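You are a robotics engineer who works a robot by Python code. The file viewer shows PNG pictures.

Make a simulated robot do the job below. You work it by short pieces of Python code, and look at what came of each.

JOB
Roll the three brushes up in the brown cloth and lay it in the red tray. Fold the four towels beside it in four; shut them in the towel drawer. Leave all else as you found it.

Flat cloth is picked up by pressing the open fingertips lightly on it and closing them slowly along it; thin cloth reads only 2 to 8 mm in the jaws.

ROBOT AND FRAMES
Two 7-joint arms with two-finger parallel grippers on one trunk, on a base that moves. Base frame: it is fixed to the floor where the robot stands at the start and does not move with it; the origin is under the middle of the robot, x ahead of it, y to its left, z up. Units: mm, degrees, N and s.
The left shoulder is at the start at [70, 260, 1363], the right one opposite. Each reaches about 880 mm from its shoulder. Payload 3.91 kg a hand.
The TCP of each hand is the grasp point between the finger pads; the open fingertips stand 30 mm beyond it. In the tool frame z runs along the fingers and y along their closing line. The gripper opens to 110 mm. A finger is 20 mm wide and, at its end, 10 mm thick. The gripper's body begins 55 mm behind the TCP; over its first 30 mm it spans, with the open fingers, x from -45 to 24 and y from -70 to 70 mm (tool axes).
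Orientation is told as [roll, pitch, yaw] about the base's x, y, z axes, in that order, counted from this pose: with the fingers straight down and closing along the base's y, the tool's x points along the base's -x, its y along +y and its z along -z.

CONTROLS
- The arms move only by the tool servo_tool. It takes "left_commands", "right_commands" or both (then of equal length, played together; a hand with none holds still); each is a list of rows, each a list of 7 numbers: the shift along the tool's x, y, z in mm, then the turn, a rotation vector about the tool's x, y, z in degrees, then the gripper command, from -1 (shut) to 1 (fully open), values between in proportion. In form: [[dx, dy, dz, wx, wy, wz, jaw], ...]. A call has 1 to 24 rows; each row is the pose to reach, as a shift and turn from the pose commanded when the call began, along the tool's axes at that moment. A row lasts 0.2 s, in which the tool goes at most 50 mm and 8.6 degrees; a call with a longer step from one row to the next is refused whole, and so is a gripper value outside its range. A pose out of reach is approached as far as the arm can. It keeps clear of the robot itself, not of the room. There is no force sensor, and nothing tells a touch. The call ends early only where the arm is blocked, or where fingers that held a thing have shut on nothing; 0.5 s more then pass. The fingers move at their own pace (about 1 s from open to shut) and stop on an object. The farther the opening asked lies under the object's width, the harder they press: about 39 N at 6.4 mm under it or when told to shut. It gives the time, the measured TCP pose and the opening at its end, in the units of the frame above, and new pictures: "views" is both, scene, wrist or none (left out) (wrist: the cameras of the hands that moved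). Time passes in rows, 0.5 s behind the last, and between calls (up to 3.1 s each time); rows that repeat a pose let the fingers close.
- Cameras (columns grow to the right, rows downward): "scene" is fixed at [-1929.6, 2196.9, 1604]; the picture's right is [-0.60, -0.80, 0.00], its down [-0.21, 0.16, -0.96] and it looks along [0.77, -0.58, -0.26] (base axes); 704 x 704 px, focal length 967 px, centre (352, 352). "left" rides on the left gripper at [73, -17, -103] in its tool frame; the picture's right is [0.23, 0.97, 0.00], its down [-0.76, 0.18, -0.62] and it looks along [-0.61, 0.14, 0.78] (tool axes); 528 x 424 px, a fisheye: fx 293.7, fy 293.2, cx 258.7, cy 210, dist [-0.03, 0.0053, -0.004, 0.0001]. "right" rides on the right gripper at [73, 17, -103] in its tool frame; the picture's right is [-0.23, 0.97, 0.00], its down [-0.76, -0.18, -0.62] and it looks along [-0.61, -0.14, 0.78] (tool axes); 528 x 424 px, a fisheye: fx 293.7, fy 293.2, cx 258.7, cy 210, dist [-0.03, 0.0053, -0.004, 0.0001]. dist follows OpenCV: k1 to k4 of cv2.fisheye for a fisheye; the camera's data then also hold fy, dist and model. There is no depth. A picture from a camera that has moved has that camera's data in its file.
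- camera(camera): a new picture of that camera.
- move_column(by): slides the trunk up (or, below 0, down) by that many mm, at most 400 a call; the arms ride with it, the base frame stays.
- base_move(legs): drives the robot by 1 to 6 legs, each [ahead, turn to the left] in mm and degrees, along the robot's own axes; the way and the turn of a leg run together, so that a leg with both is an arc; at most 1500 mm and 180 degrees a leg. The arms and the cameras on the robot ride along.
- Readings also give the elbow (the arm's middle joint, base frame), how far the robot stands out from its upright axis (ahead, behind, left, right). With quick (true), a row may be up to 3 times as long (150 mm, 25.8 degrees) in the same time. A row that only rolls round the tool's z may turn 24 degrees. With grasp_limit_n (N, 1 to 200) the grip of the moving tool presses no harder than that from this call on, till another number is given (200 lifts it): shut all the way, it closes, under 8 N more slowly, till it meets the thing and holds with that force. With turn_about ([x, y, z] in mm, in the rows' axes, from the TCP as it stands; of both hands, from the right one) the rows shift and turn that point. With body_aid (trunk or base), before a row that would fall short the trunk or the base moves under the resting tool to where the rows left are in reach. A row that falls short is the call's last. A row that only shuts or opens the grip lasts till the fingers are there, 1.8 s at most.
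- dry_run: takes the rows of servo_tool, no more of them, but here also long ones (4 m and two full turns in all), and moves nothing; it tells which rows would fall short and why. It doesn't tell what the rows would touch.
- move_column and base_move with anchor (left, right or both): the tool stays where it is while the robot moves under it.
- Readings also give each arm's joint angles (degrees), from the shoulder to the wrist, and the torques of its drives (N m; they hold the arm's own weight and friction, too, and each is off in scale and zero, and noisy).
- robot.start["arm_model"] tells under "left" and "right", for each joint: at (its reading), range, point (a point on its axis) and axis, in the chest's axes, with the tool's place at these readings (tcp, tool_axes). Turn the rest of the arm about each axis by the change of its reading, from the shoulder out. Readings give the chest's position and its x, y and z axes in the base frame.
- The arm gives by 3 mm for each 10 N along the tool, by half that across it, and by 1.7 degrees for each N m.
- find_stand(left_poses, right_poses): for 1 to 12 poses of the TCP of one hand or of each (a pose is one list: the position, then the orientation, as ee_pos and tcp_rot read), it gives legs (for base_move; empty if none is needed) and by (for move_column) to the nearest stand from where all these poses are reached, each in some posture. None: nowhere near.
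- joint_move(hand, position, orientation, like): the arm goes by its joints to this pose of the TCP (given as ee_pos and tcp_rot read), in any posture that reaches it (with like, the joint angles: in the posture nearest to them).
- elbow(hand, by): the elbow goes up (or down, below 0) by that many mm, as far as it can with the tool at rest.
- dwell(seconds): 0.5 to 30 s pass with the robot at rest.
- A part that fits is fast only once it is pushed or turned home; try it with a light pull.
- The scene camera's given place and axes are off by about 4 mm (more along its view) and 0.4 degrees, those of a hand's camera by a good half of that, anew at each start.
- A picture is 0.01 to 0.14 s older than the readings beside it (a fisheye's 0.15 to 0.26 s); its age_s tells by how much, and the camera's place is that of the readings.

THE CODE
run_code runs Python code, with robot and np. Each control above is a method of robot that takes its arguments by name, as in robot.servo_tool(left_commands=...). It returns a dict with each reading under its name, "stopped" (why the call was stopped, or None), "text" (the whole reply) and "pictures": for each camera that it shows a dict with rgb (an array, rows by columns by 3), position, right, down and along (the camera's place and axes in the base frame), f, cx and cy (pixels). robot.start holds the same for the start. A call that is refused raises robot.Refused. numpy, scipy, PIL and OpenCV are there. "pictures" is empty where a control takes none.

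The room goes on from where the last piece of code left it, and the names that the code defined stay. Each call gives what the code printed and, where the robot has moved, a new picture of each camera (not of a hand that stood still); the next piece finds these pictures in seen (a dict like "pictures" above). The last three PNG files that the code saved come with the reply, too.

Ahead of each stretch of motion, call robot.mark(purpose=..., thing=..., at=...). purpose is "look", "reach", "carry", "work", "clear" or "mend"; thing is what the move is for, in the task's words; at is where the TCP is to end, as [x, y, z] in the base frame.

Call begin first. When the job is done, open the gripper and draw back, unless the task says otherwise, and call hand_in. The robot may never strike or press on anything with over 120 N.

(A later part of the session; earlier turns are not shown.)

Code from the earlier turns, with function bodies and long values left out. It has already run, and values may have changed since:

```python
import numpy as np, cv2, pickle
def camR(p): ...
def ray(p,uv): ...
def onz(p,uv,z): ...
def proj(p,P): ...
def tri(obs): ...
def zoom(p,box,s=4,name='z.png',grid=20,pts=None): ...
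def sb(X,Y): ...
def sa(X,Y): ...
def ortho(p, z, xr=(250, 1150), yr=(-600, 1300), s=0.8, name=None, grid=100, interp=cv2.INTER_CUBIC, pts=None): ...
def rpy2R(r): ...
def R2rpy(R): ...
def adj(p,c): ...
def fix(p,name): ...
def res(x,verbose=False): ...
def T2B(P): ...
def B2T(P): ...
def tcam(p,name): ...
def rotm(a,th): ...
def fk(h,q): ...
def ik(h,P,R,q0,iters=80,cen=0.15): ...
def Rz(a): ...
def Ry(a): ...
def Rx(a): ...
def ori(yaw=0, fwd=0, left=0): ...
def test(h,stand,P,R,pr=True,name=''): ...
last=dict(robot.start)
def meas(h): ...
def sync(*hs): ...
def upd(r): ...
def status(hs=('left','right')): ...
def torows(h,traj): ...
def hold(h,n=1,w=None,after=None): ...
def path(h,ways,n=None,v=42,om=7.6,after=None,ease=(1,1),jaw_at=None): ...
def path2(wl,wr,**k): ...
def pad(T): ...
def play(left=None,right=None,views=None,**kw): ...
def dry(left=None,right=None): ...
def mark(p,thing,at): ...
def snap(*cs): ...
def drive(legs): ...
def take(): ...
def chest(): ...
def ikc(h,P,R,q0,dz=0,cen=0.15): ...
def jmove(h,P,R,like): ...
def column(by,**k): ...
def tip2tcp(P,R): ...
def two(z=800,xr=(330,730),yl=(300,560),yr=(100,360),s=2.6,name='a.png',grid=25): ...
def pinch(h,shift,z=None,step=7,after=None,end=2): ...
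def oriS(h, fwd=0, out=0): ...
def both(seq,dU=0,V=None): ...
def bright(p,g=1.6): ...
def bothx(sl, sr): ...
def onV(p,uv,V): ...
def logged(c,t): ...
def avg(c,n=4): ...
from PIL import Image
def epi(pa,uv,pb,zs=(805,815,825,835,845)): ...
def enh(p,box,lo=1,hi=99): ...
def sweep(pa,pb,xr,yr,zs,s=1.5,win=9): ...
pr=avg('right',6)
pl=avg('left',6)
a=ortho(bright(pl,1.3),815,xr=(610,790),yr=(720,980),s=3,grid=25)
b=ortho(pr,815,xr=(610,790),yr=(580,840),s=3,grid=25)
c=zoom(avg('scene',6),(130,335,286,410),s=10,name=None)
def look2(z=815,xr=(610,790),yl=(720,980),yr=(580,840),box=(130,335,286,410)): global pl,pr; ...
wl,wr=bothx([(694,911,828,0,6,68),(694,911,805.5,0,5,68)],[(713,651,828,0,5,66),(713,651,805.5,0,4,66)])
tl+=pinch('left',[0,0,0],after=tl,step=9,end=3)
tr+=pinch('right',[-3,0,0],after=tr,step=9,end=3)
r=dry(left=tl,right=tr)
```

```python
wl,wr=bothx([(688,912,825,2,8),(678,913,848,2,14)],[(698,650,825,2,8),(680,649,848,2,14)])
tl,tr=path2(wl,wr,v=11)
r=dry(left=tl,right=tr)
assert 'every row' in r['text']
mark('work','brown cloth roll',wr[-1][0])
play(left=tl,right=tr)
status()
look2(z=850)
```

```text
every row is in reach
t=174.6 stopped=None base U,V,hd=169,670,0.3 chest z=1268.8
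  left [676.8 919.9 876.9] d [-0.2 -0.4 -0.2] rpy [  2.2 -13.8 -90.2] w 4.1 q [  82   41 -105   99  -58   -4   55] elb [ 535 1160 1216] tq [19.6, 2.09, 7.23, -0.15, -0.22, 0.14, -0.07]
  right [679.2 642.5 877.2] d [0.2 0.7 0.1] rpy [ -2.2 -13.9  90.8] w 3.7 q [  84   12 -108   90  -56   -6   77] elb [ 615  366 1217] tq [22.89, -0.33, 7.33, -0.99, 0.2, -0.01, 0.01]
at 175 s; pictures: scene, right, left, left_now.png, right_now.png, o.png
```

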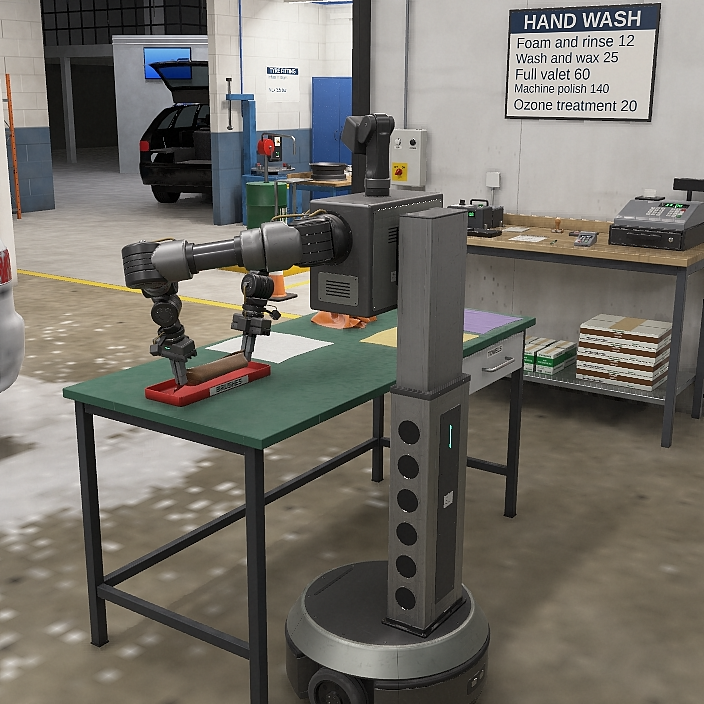

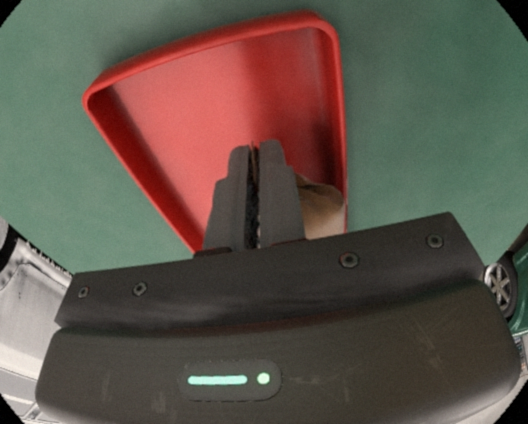

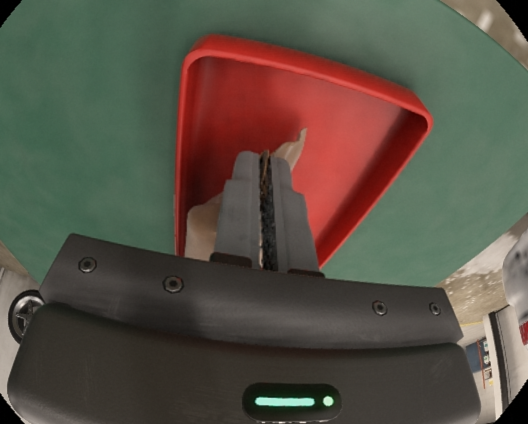

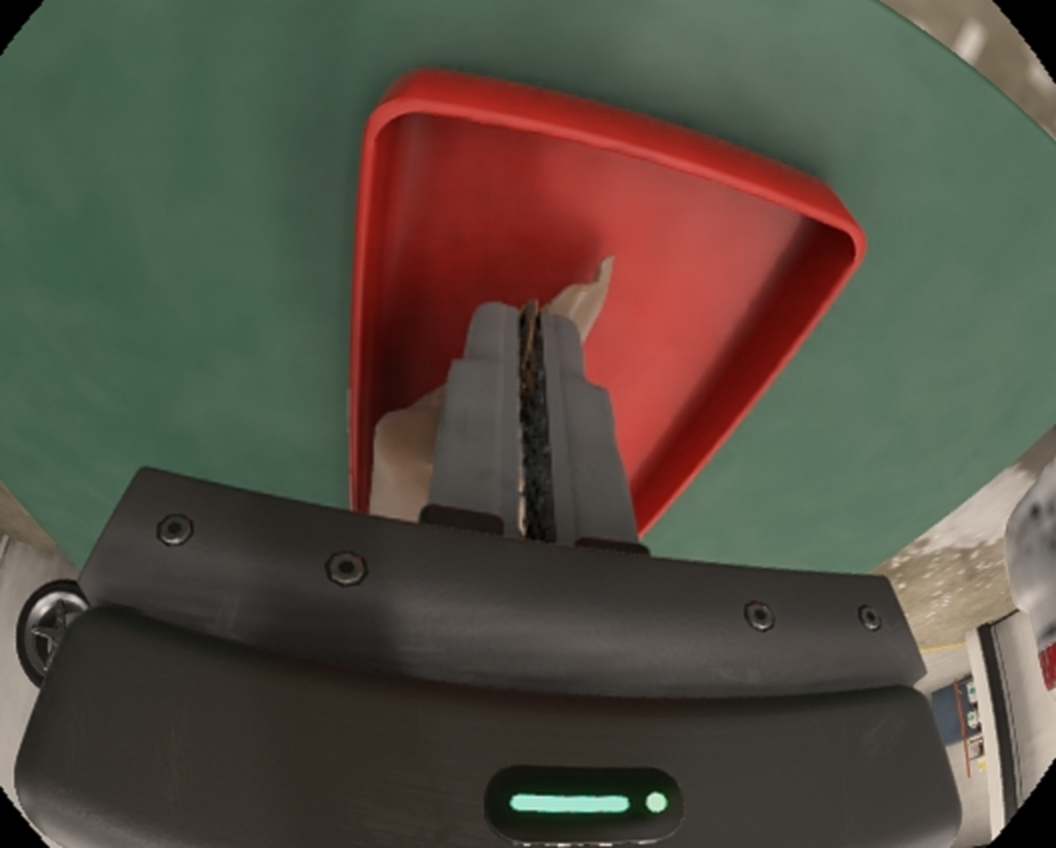

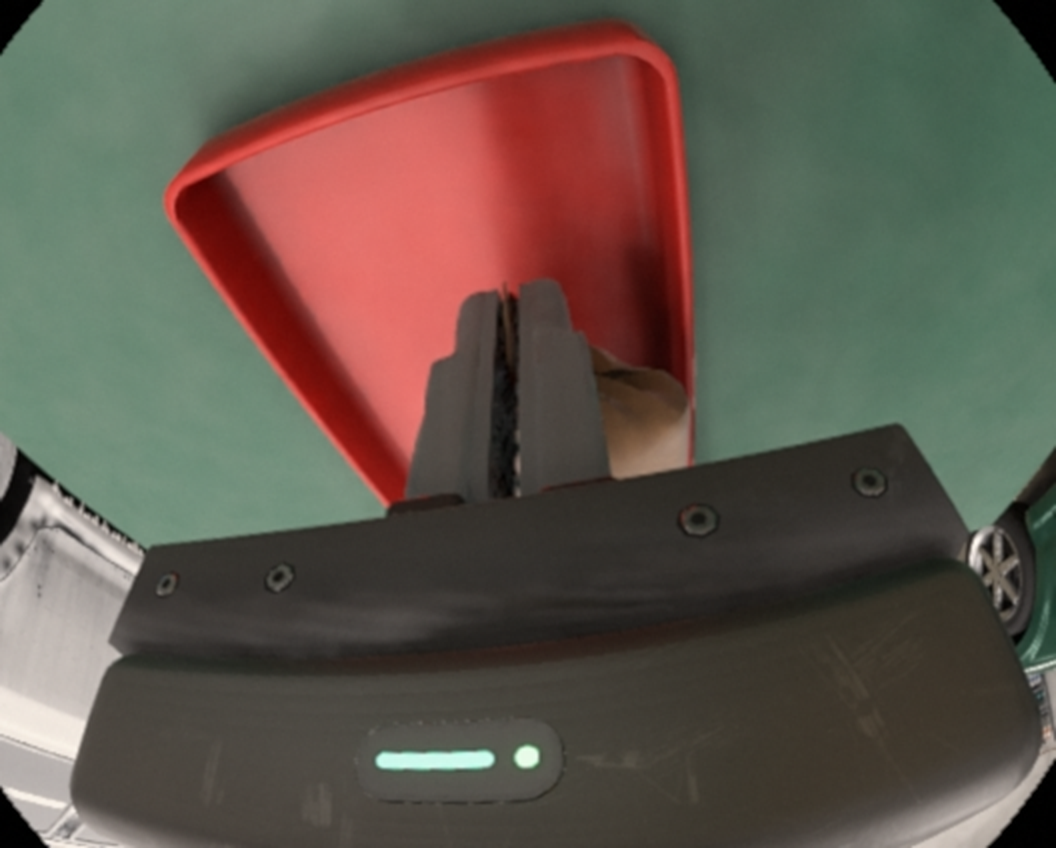

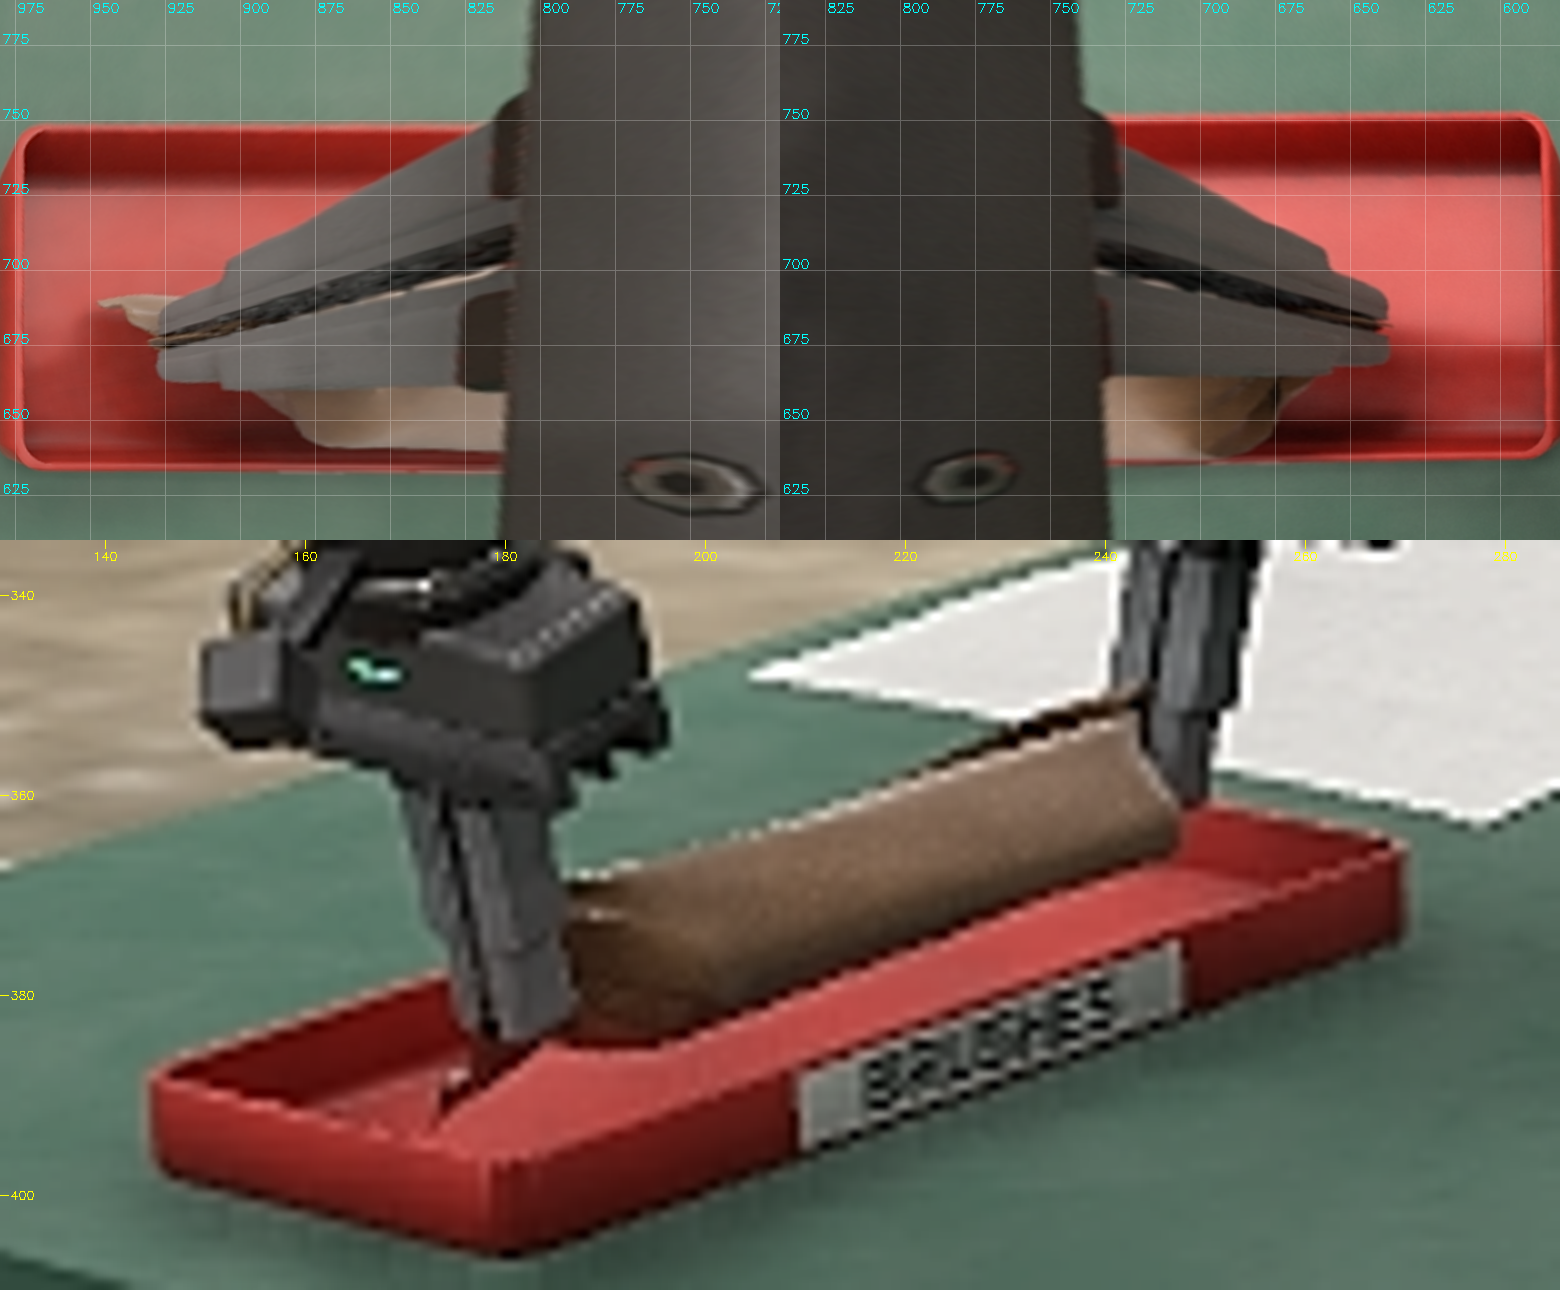

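```python
wl,wr=bothx([(679,913,836,0,11),(694,912,821,-2,8),(710,911,811,-2,6),(716,911,809,-2,6)],[(681,649,832,0,11),(696,650,819,-2,8),(710,651,811,-2,6),(716,651,809,-2,6)])
tl,tr=path2(wl,wr,v=8)
wl,wr=bothx([(716,912,810,-2,6,18),(715,914,814,-1,6,40),(712,916,850,0,8,50),(700,910,900,4,12,50)],[(716,650,810,-2,6,18),(715,648,814,-1,6,40),(712,646,850,0,8,50),(700,650,900,4,12,50)])
tl+=[wl[0]]*1+[wl[1]]*1; tr+=[wr[0]]*1+[wr[1]]*1
r=dry(left=tl,right=tr)
assert 'every row' in r['text']
mark('carry','brown cloth roll',wr[0][0])
play(left=tl[:-2],right=tr[:-2])
a,b=path2(wl[2:],wr[2:],after=(tl,tr),v=25)
mark('clear','brown cloth roll',wr[-1][0])
play(left=[wl[0],wl[0],wl[1]]+a,right=[wr[0],wr[0],wr[1]]+b)
status()
look2(z=815)
```

```text
every row is in reach
t=179.0 stopped=None base U,V,hd=169,670,0.3 chest z=1270.8
  left [698.1 916.3 929.3] d [0.1 0.1 0. ] rpy [  4.3 -12.1 -90.8] w 50.3 q [  86   40 -101  100  -64   -2   58] elb [ 543 1154 1245] tq [20.14, 0.45, 7.85, -0.12, 0.27, 0.22, -0.1]
  right [698.2 644.6 929.4] d [0.3 0.9 0.1] rpy [ -3.8 -12.   90.7] w 49.6 q [  89   11 -106   91  -61   -3   80] elb [ 618  373 1256] tq [23.18, -1.26, 8.73, -1.06, 0.38, -0.02, -0.04]
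at 179 s; pictures: scene, right, left, left_now.png, right_now.png, o.png
```

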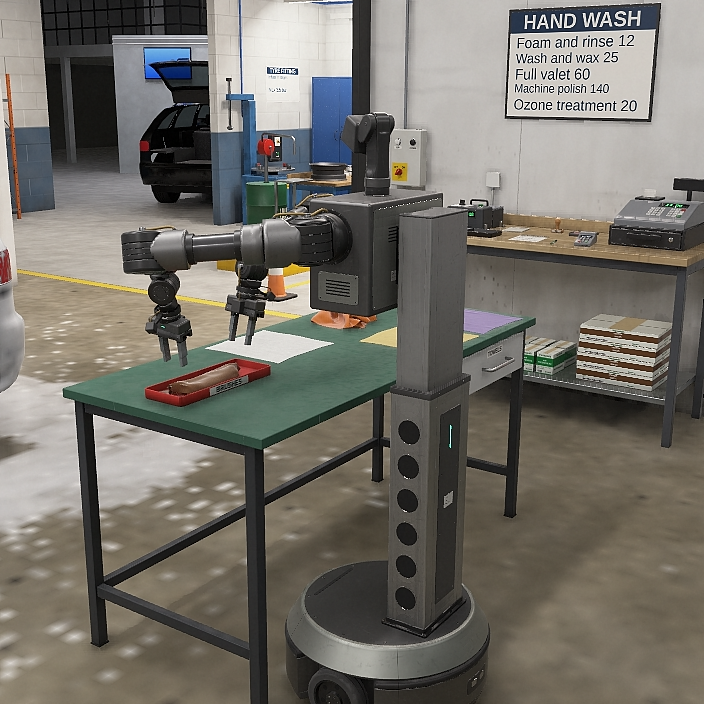

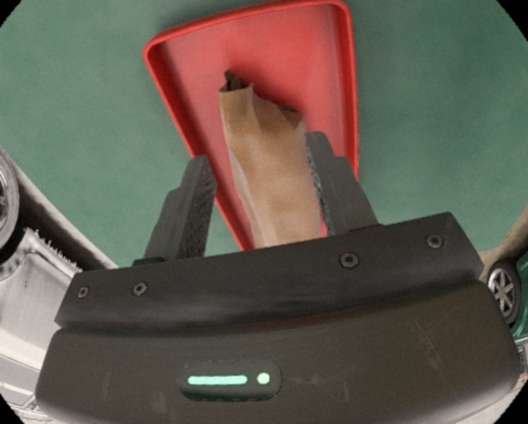

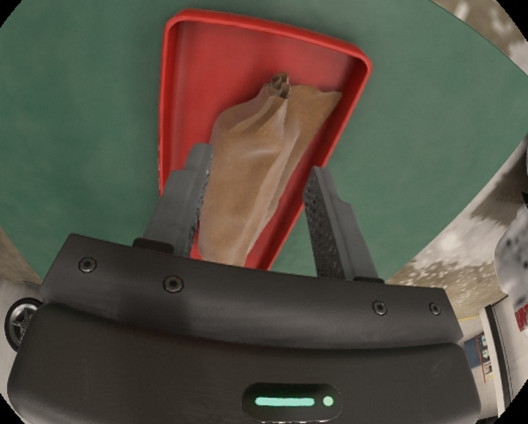

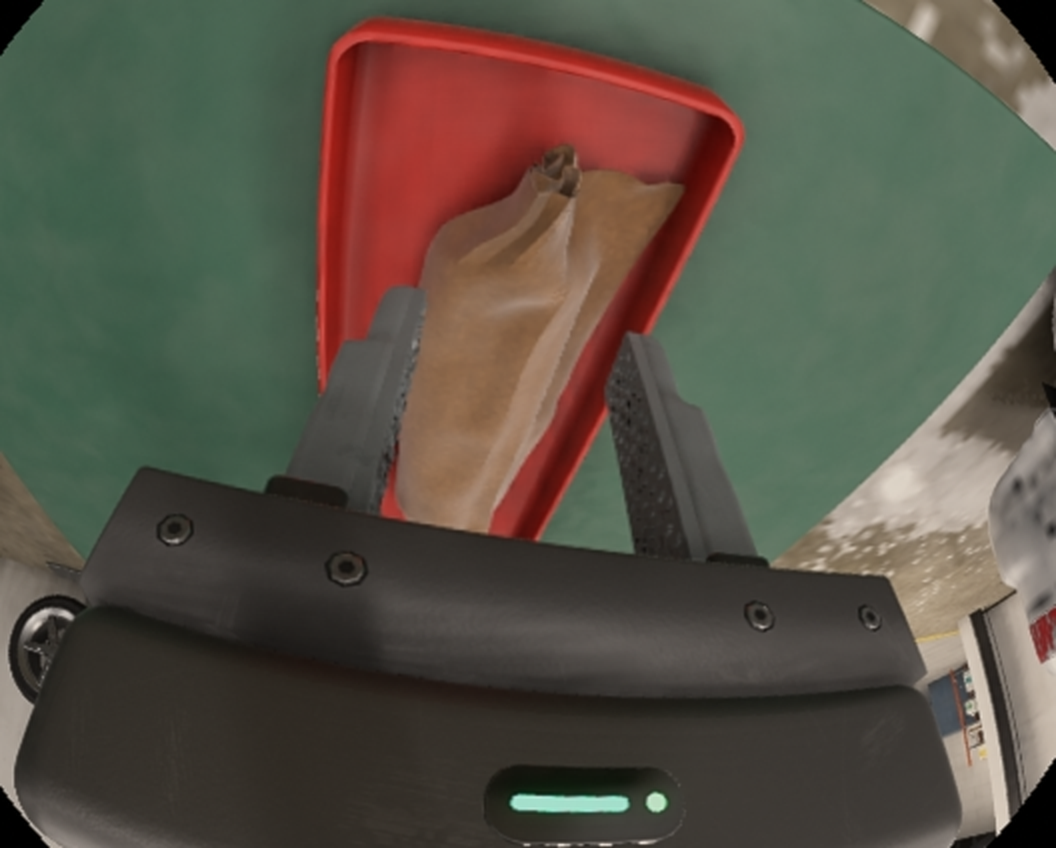

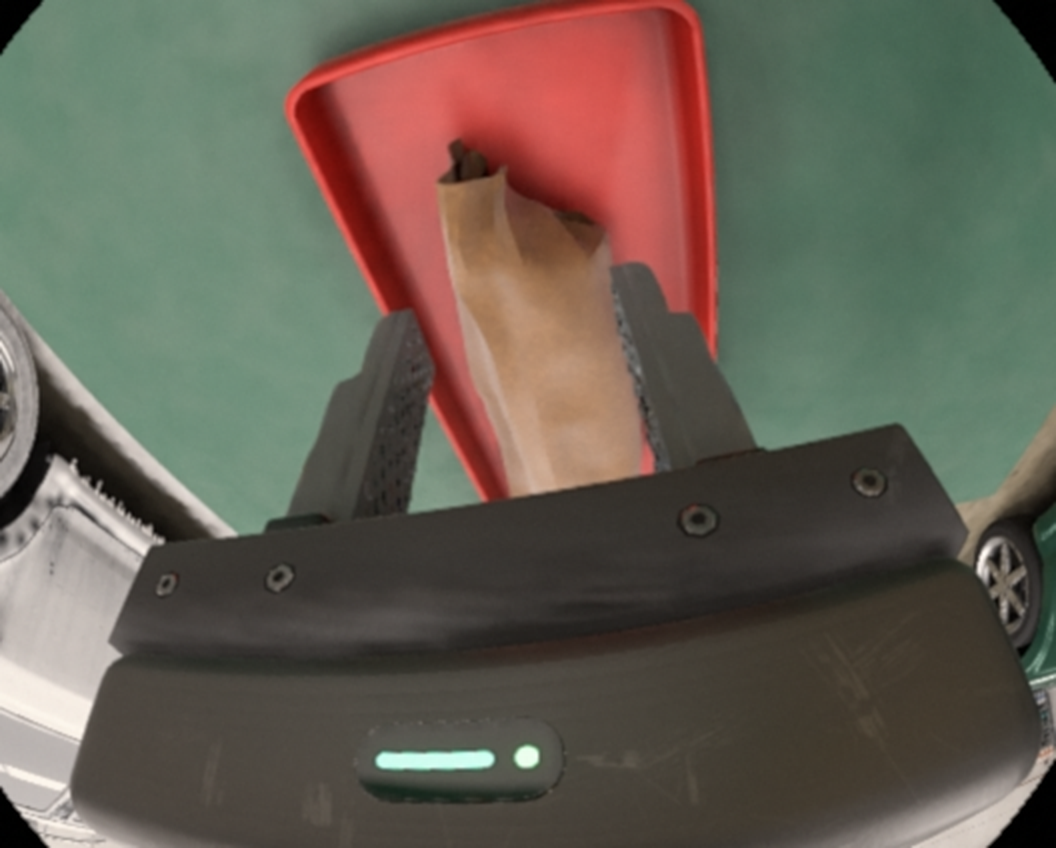

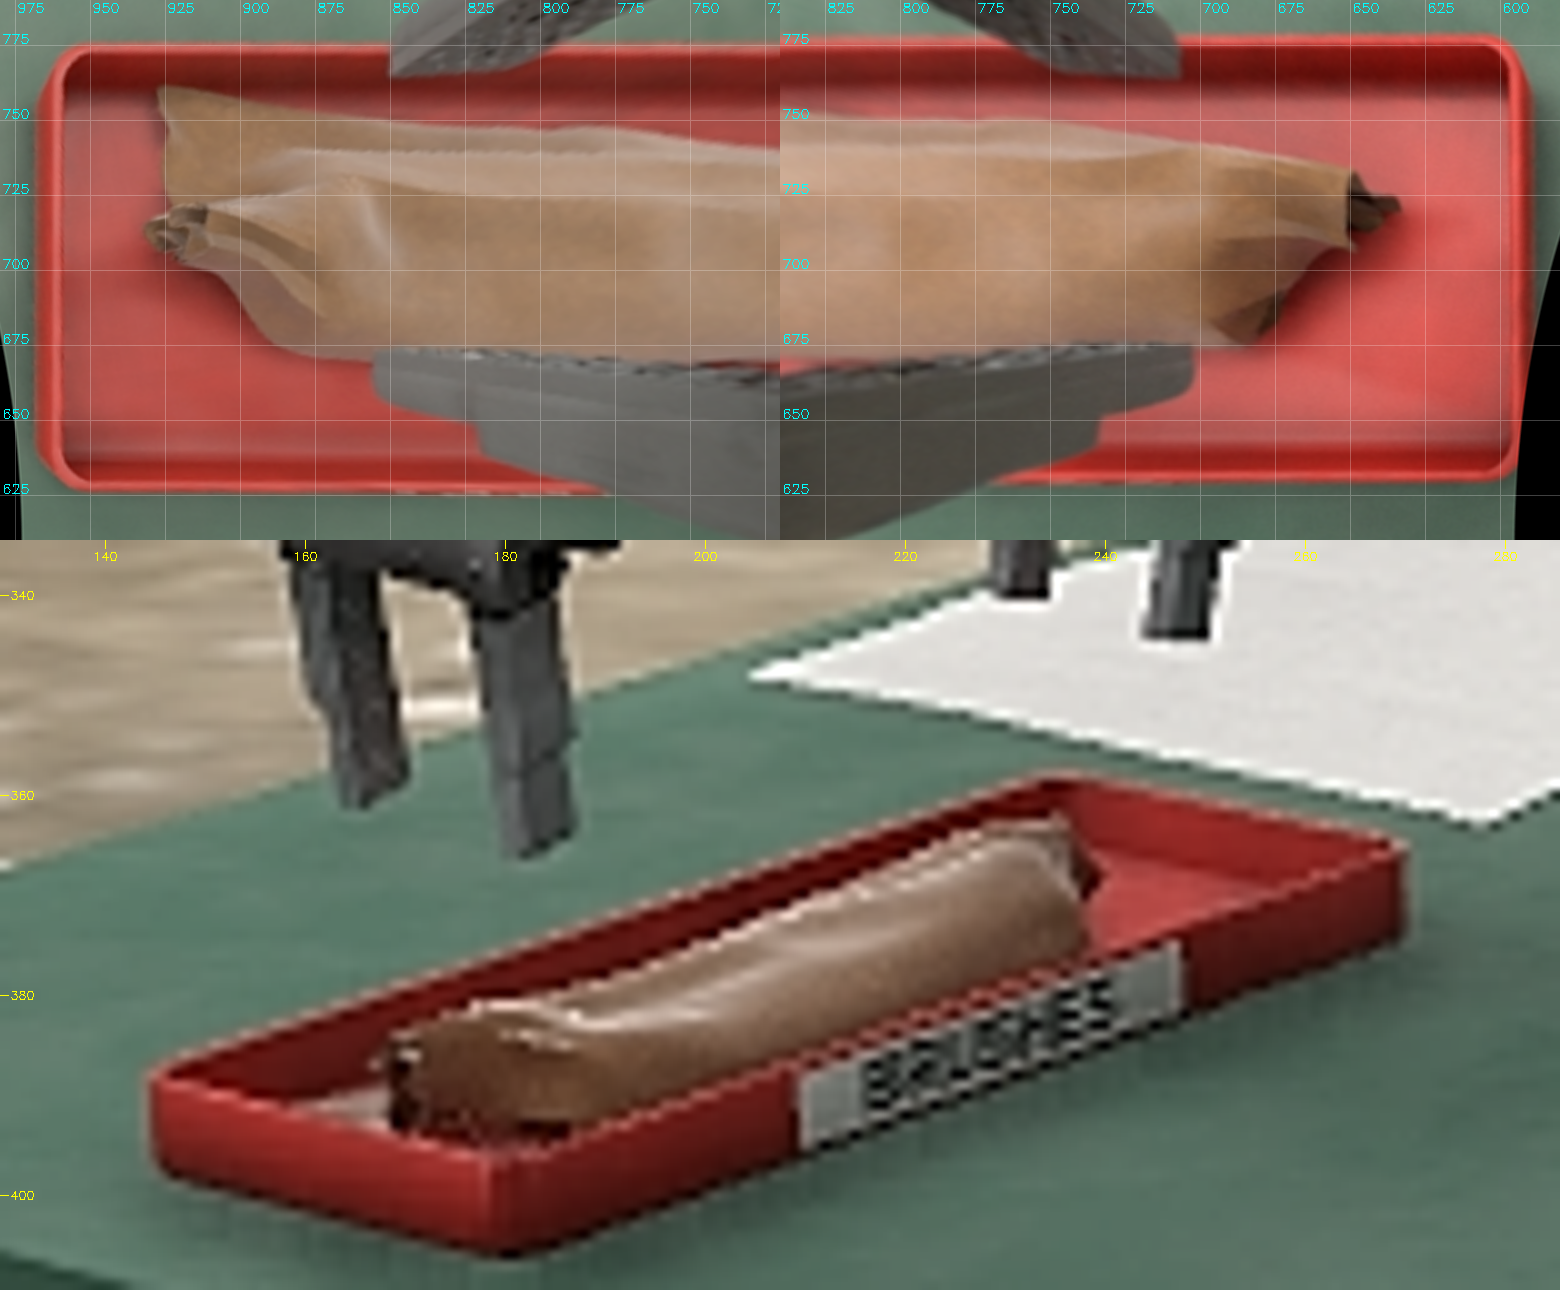

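```python
PL3,PR3=pl,pr
wl,wr=bothx([(738,900,846,0,10,26)],[(748,712,858,-8,16,26)])
tl,tr=path2(wl,wr,v=28)
r=dry(left=tl,right=tr)
assert 'every row' in r['text']
mark('mend','tail of the brown cloth',wr[-1][0])
play(left=tl,right=tr)
status()
look2(z=815)
PL4,PR4=pl,pr
```

```text
every row is in reach
t=181.0 stopped=None base U,V,hd=169,670,0.3 chest z=1269.1
  left [738.5 905.8 875.4] d [ 0.5  0.6 -0.1] rpy [  0.  -10.3 -90.1] w 25.2 q [  83   30 -106   80  -62    4   50] elb [ 573 1100 1220] tq [21.97, 0.52, 7.52, -0.32, 0.14, 0.17, -0.06]
  right [751.6 704.5 886.7] d [-0.4  0.8  0.1] rpy [  8.2 -15.8  87.7] w 27.8 q [  84   -6 -111   49  -60   23   62] elb [ 610  482 1216] tq [24.4, -1.15, 6.09, -2.13, 0.43, 0.17, 0.1]
at 181 s; pictures: scene, right, left, left_now.png, right_now.png, o.png
```

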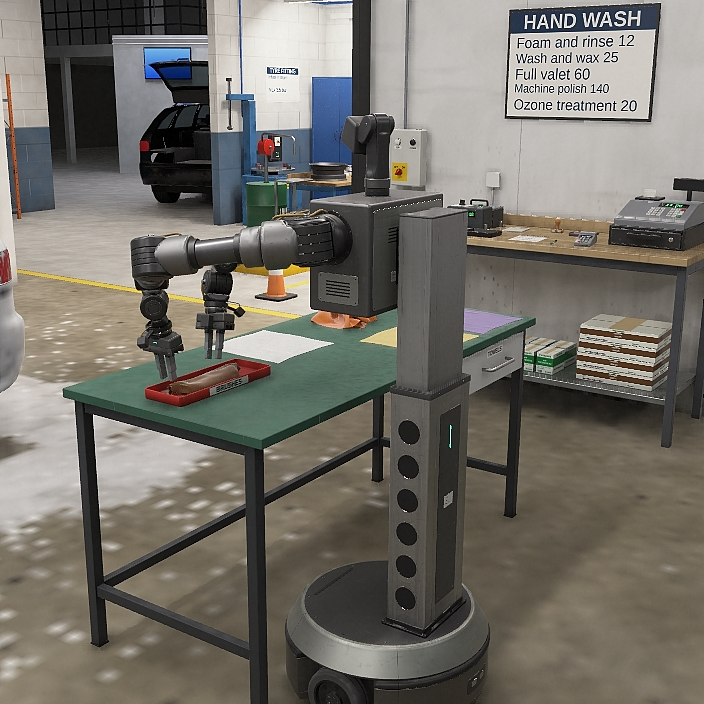

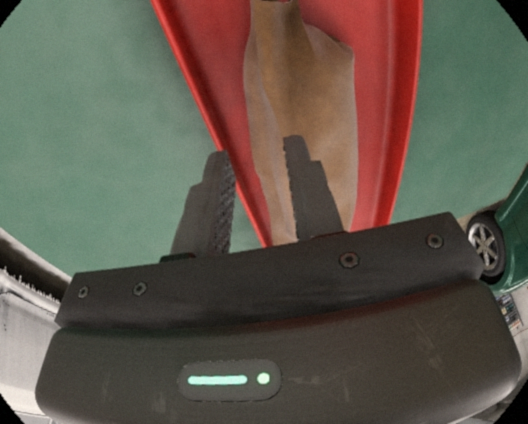

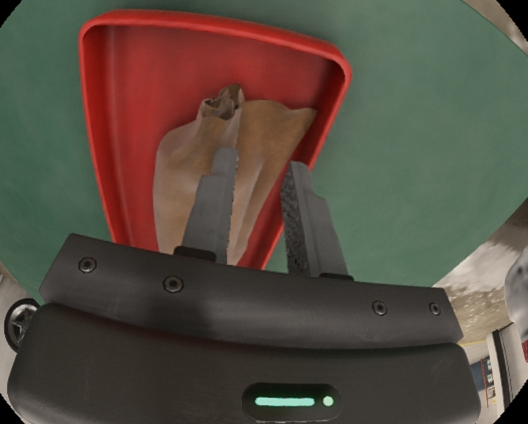

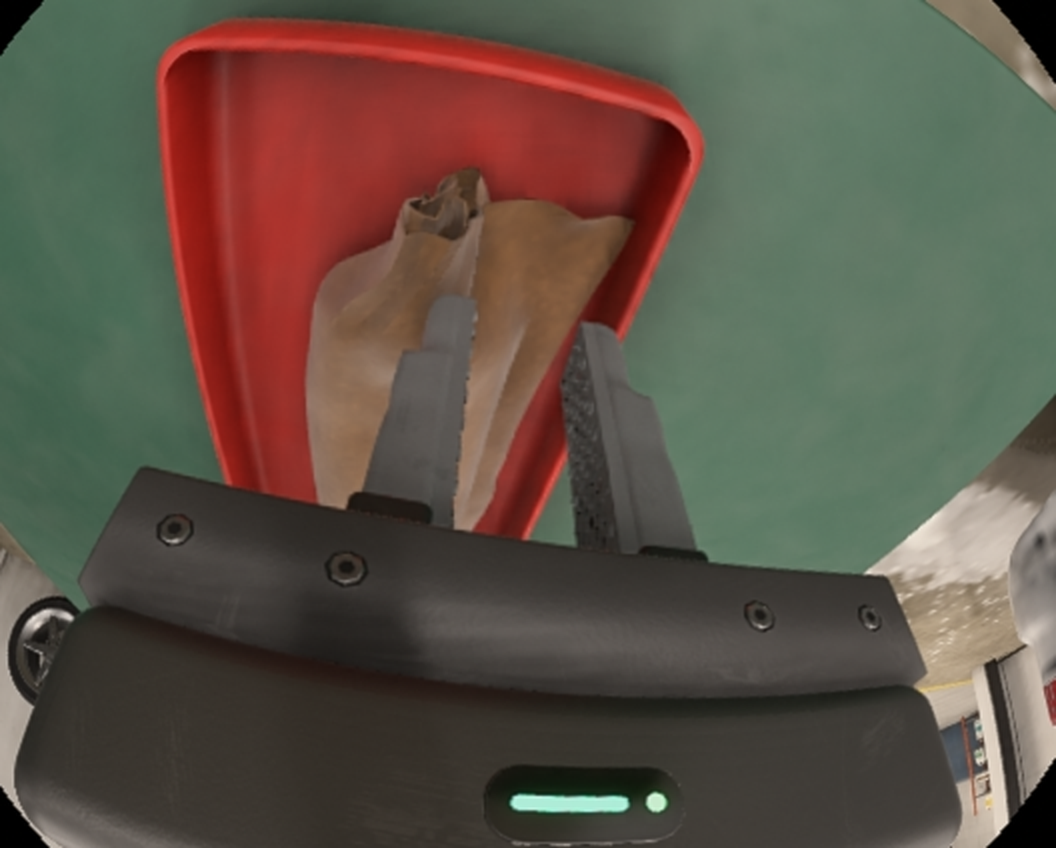

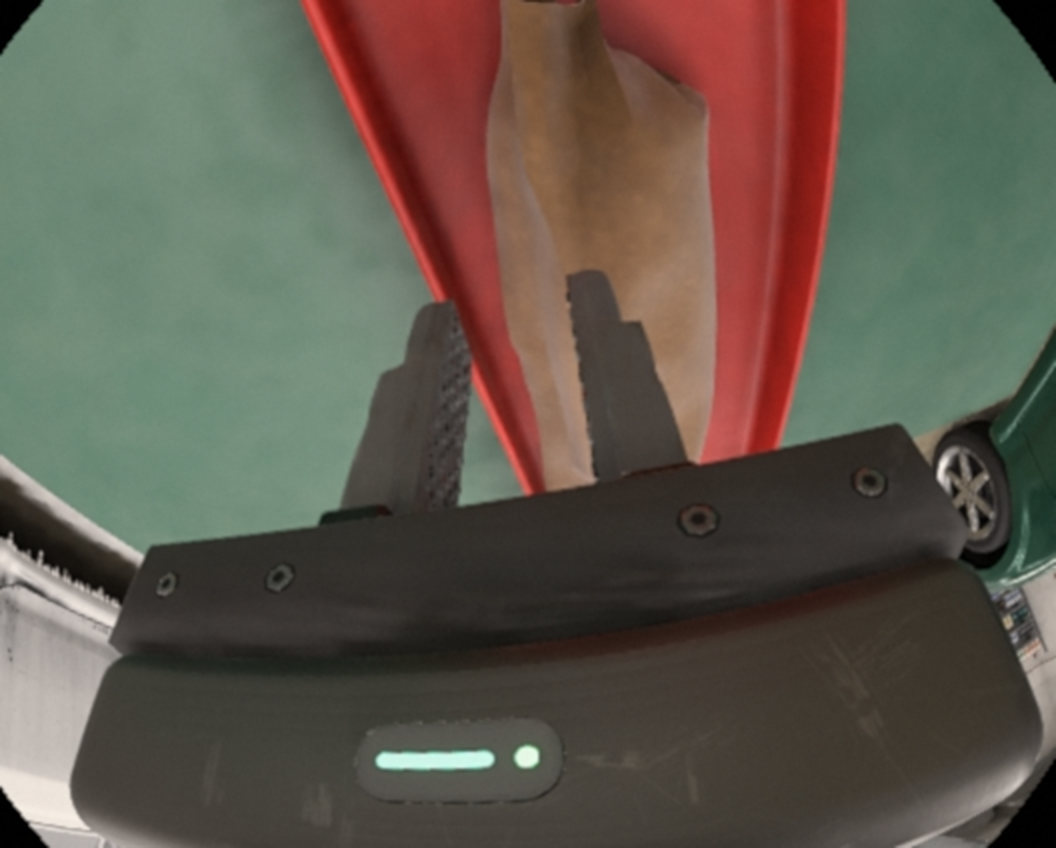

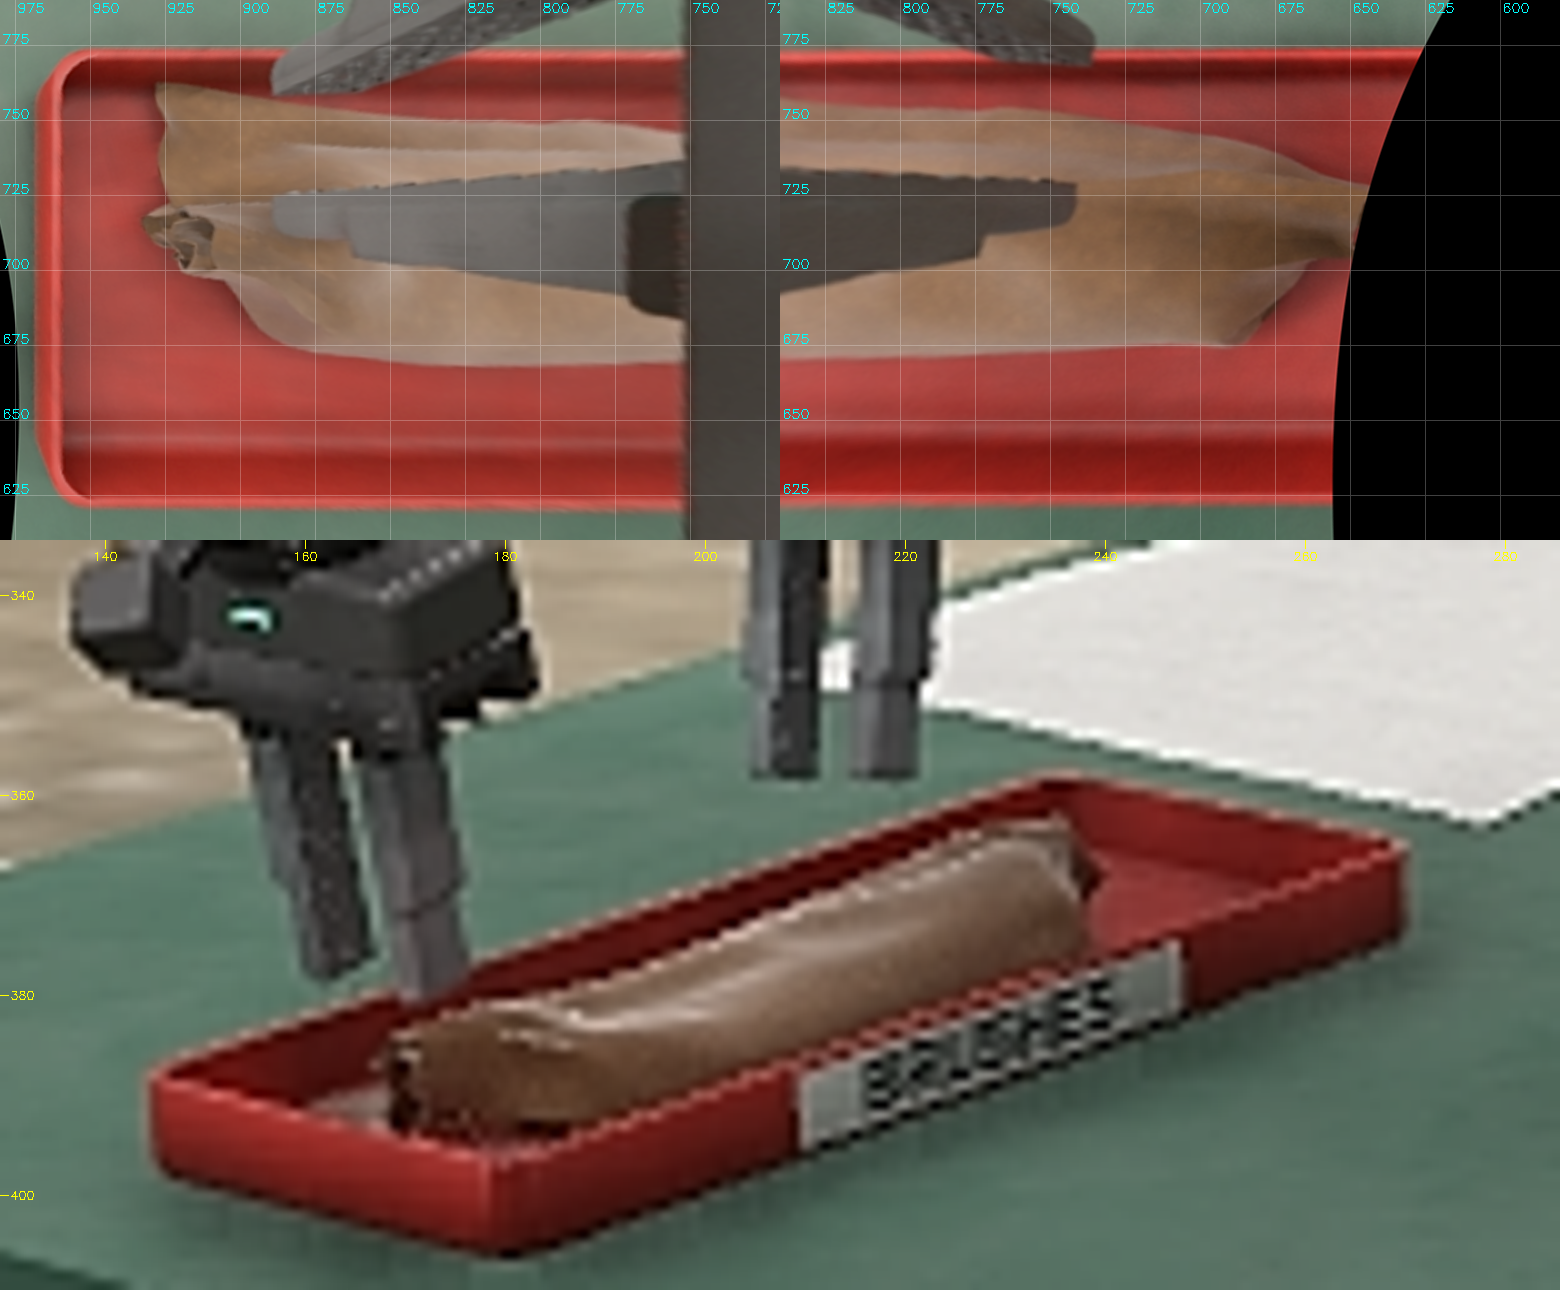

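```python
wl,_=bothx([(741.5,908,822,0,8,19),(741.5,908,803.6,0,5,19)],[])
tl=path('left',wl,v=14)
tl+=pinch('left',[-2,0,0],after=tl,step=6,end=3)
r=dry(left=tl)
assert 'every row' in r['text']
mark('mend','tail of the brown cloth',wl[-1][0])
play(left=tl)
status()
if last['left opening'] if 'left opening' in last else True: pass
print([k for k in last.keys()])
```

```text
every row is in reach
t=183.9 stopped=None base U,V,hd=169,670,0.3 chest z=1269.1
  left [740.1 910.1 836.4] d [ 0.6 -0.5  2.9] rpy [ -0.   -4.8 -90.1] w 1.5 q [  80   26 -108   75  -62    0   49] elb [ 581 1075 1199] tq [18.88, 0.88, 5.15, -0.13, -0.1, 0.19, -0.05]
  right [751.2 704.2 887. ] d [-0.8  0.5  0.4] rpy [  8.2 -15.8  87.7] w 27.8 q [  84   -6 -111   49  -60   23   62] elb [ 610  482 1216] tq [24.67, -1.84, 6.01, -2.11, 0.41, 0.34, 0.04]
['stopped', 'text', 'time_s', 'left_ee_pos', 'left_tcp_rot', 'left_grip_width', 'left_joint angles', 'left_joint torques', 'left_elbow', 'right_ee_pos', 'right_tcp_rot', 'right_grip_width', 'right_joint angles', 'right_joint torques', 'right_elbow', 'trunk travel left (down, up)', 'robot x, y, heading', 'stands out', 'chest position', 'chest axes', 'pictures', 'arm_model', "right joints allow a turn about the tool's z of", "left joints allow a turn about the tool's z of", 'taken', 'stopped in row 5 (left hand)']
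at 184 s; pictures: scene, left
```

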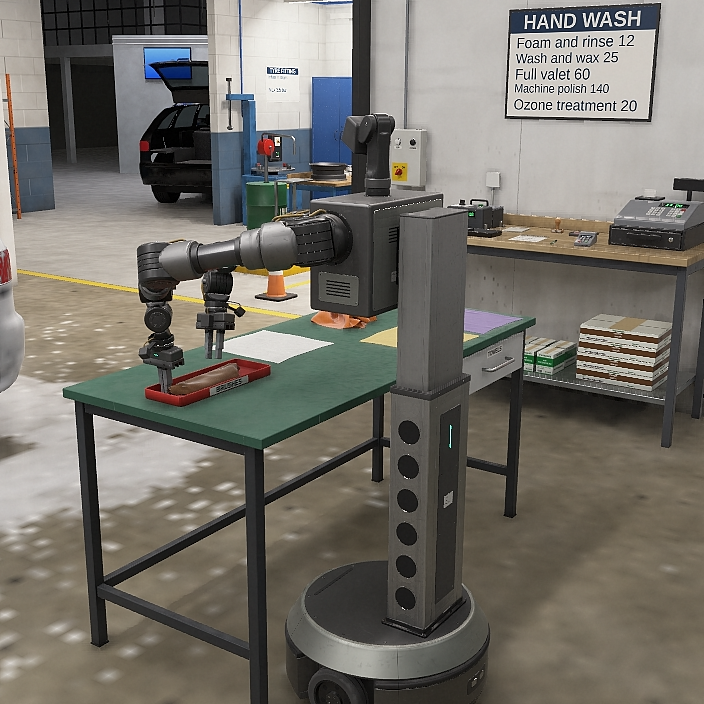

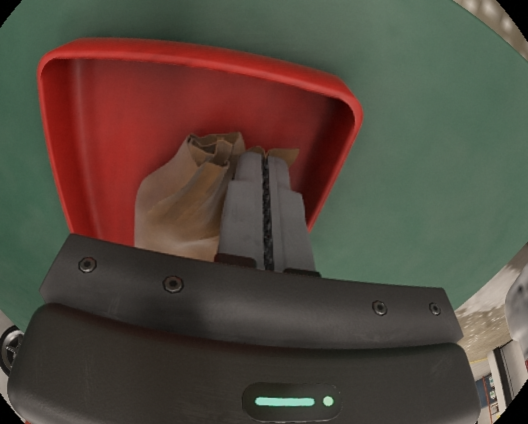

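```python
wl,wr=bothx([(736,908,835,0,8),(712,908,868,4,12),(680,908,885,8,14)],[(725,700,880,0,16,36)])
tl,tr=path2(wl,wr,v=16)
r=dry(left=tl,right=tr)
assert 'every row' in r['text']
mark('mend','tail of the brown cloth',wl[-1][0])
play(left=tl,right=tr)
status()
look2(z=835)
```

```text
every row is in reach
t=186.1 stopped=None base U,V,hd=169,670,0.3 chest z=1268.5
  left [675.5 915.5 913.4] d [-0.4  0.2 -0.4] rpy [  8.3 -14.  -92. ] w 1.5 q [  84   44 -103  107  -59   -9   59] elb [ 525 1175 1233] tq [18.62, 1.28, 8.33, 0.62, 0.42, 0.08, -0.08]
  right [724.9 692.4 909.1] d [-0.1  0.7  0.3] rpy [  0.2 -16.   89.8] w 34.8 q [  86    4 -106   74  -58    6   73] elb [ 619  420 1234] tq [23.75, -1.05, 8.34, -1.63, 0.55, 0.14, 0.01]
at 186 s; pictures: scene, right, left, left_now.png, right_now.png, o.png
```

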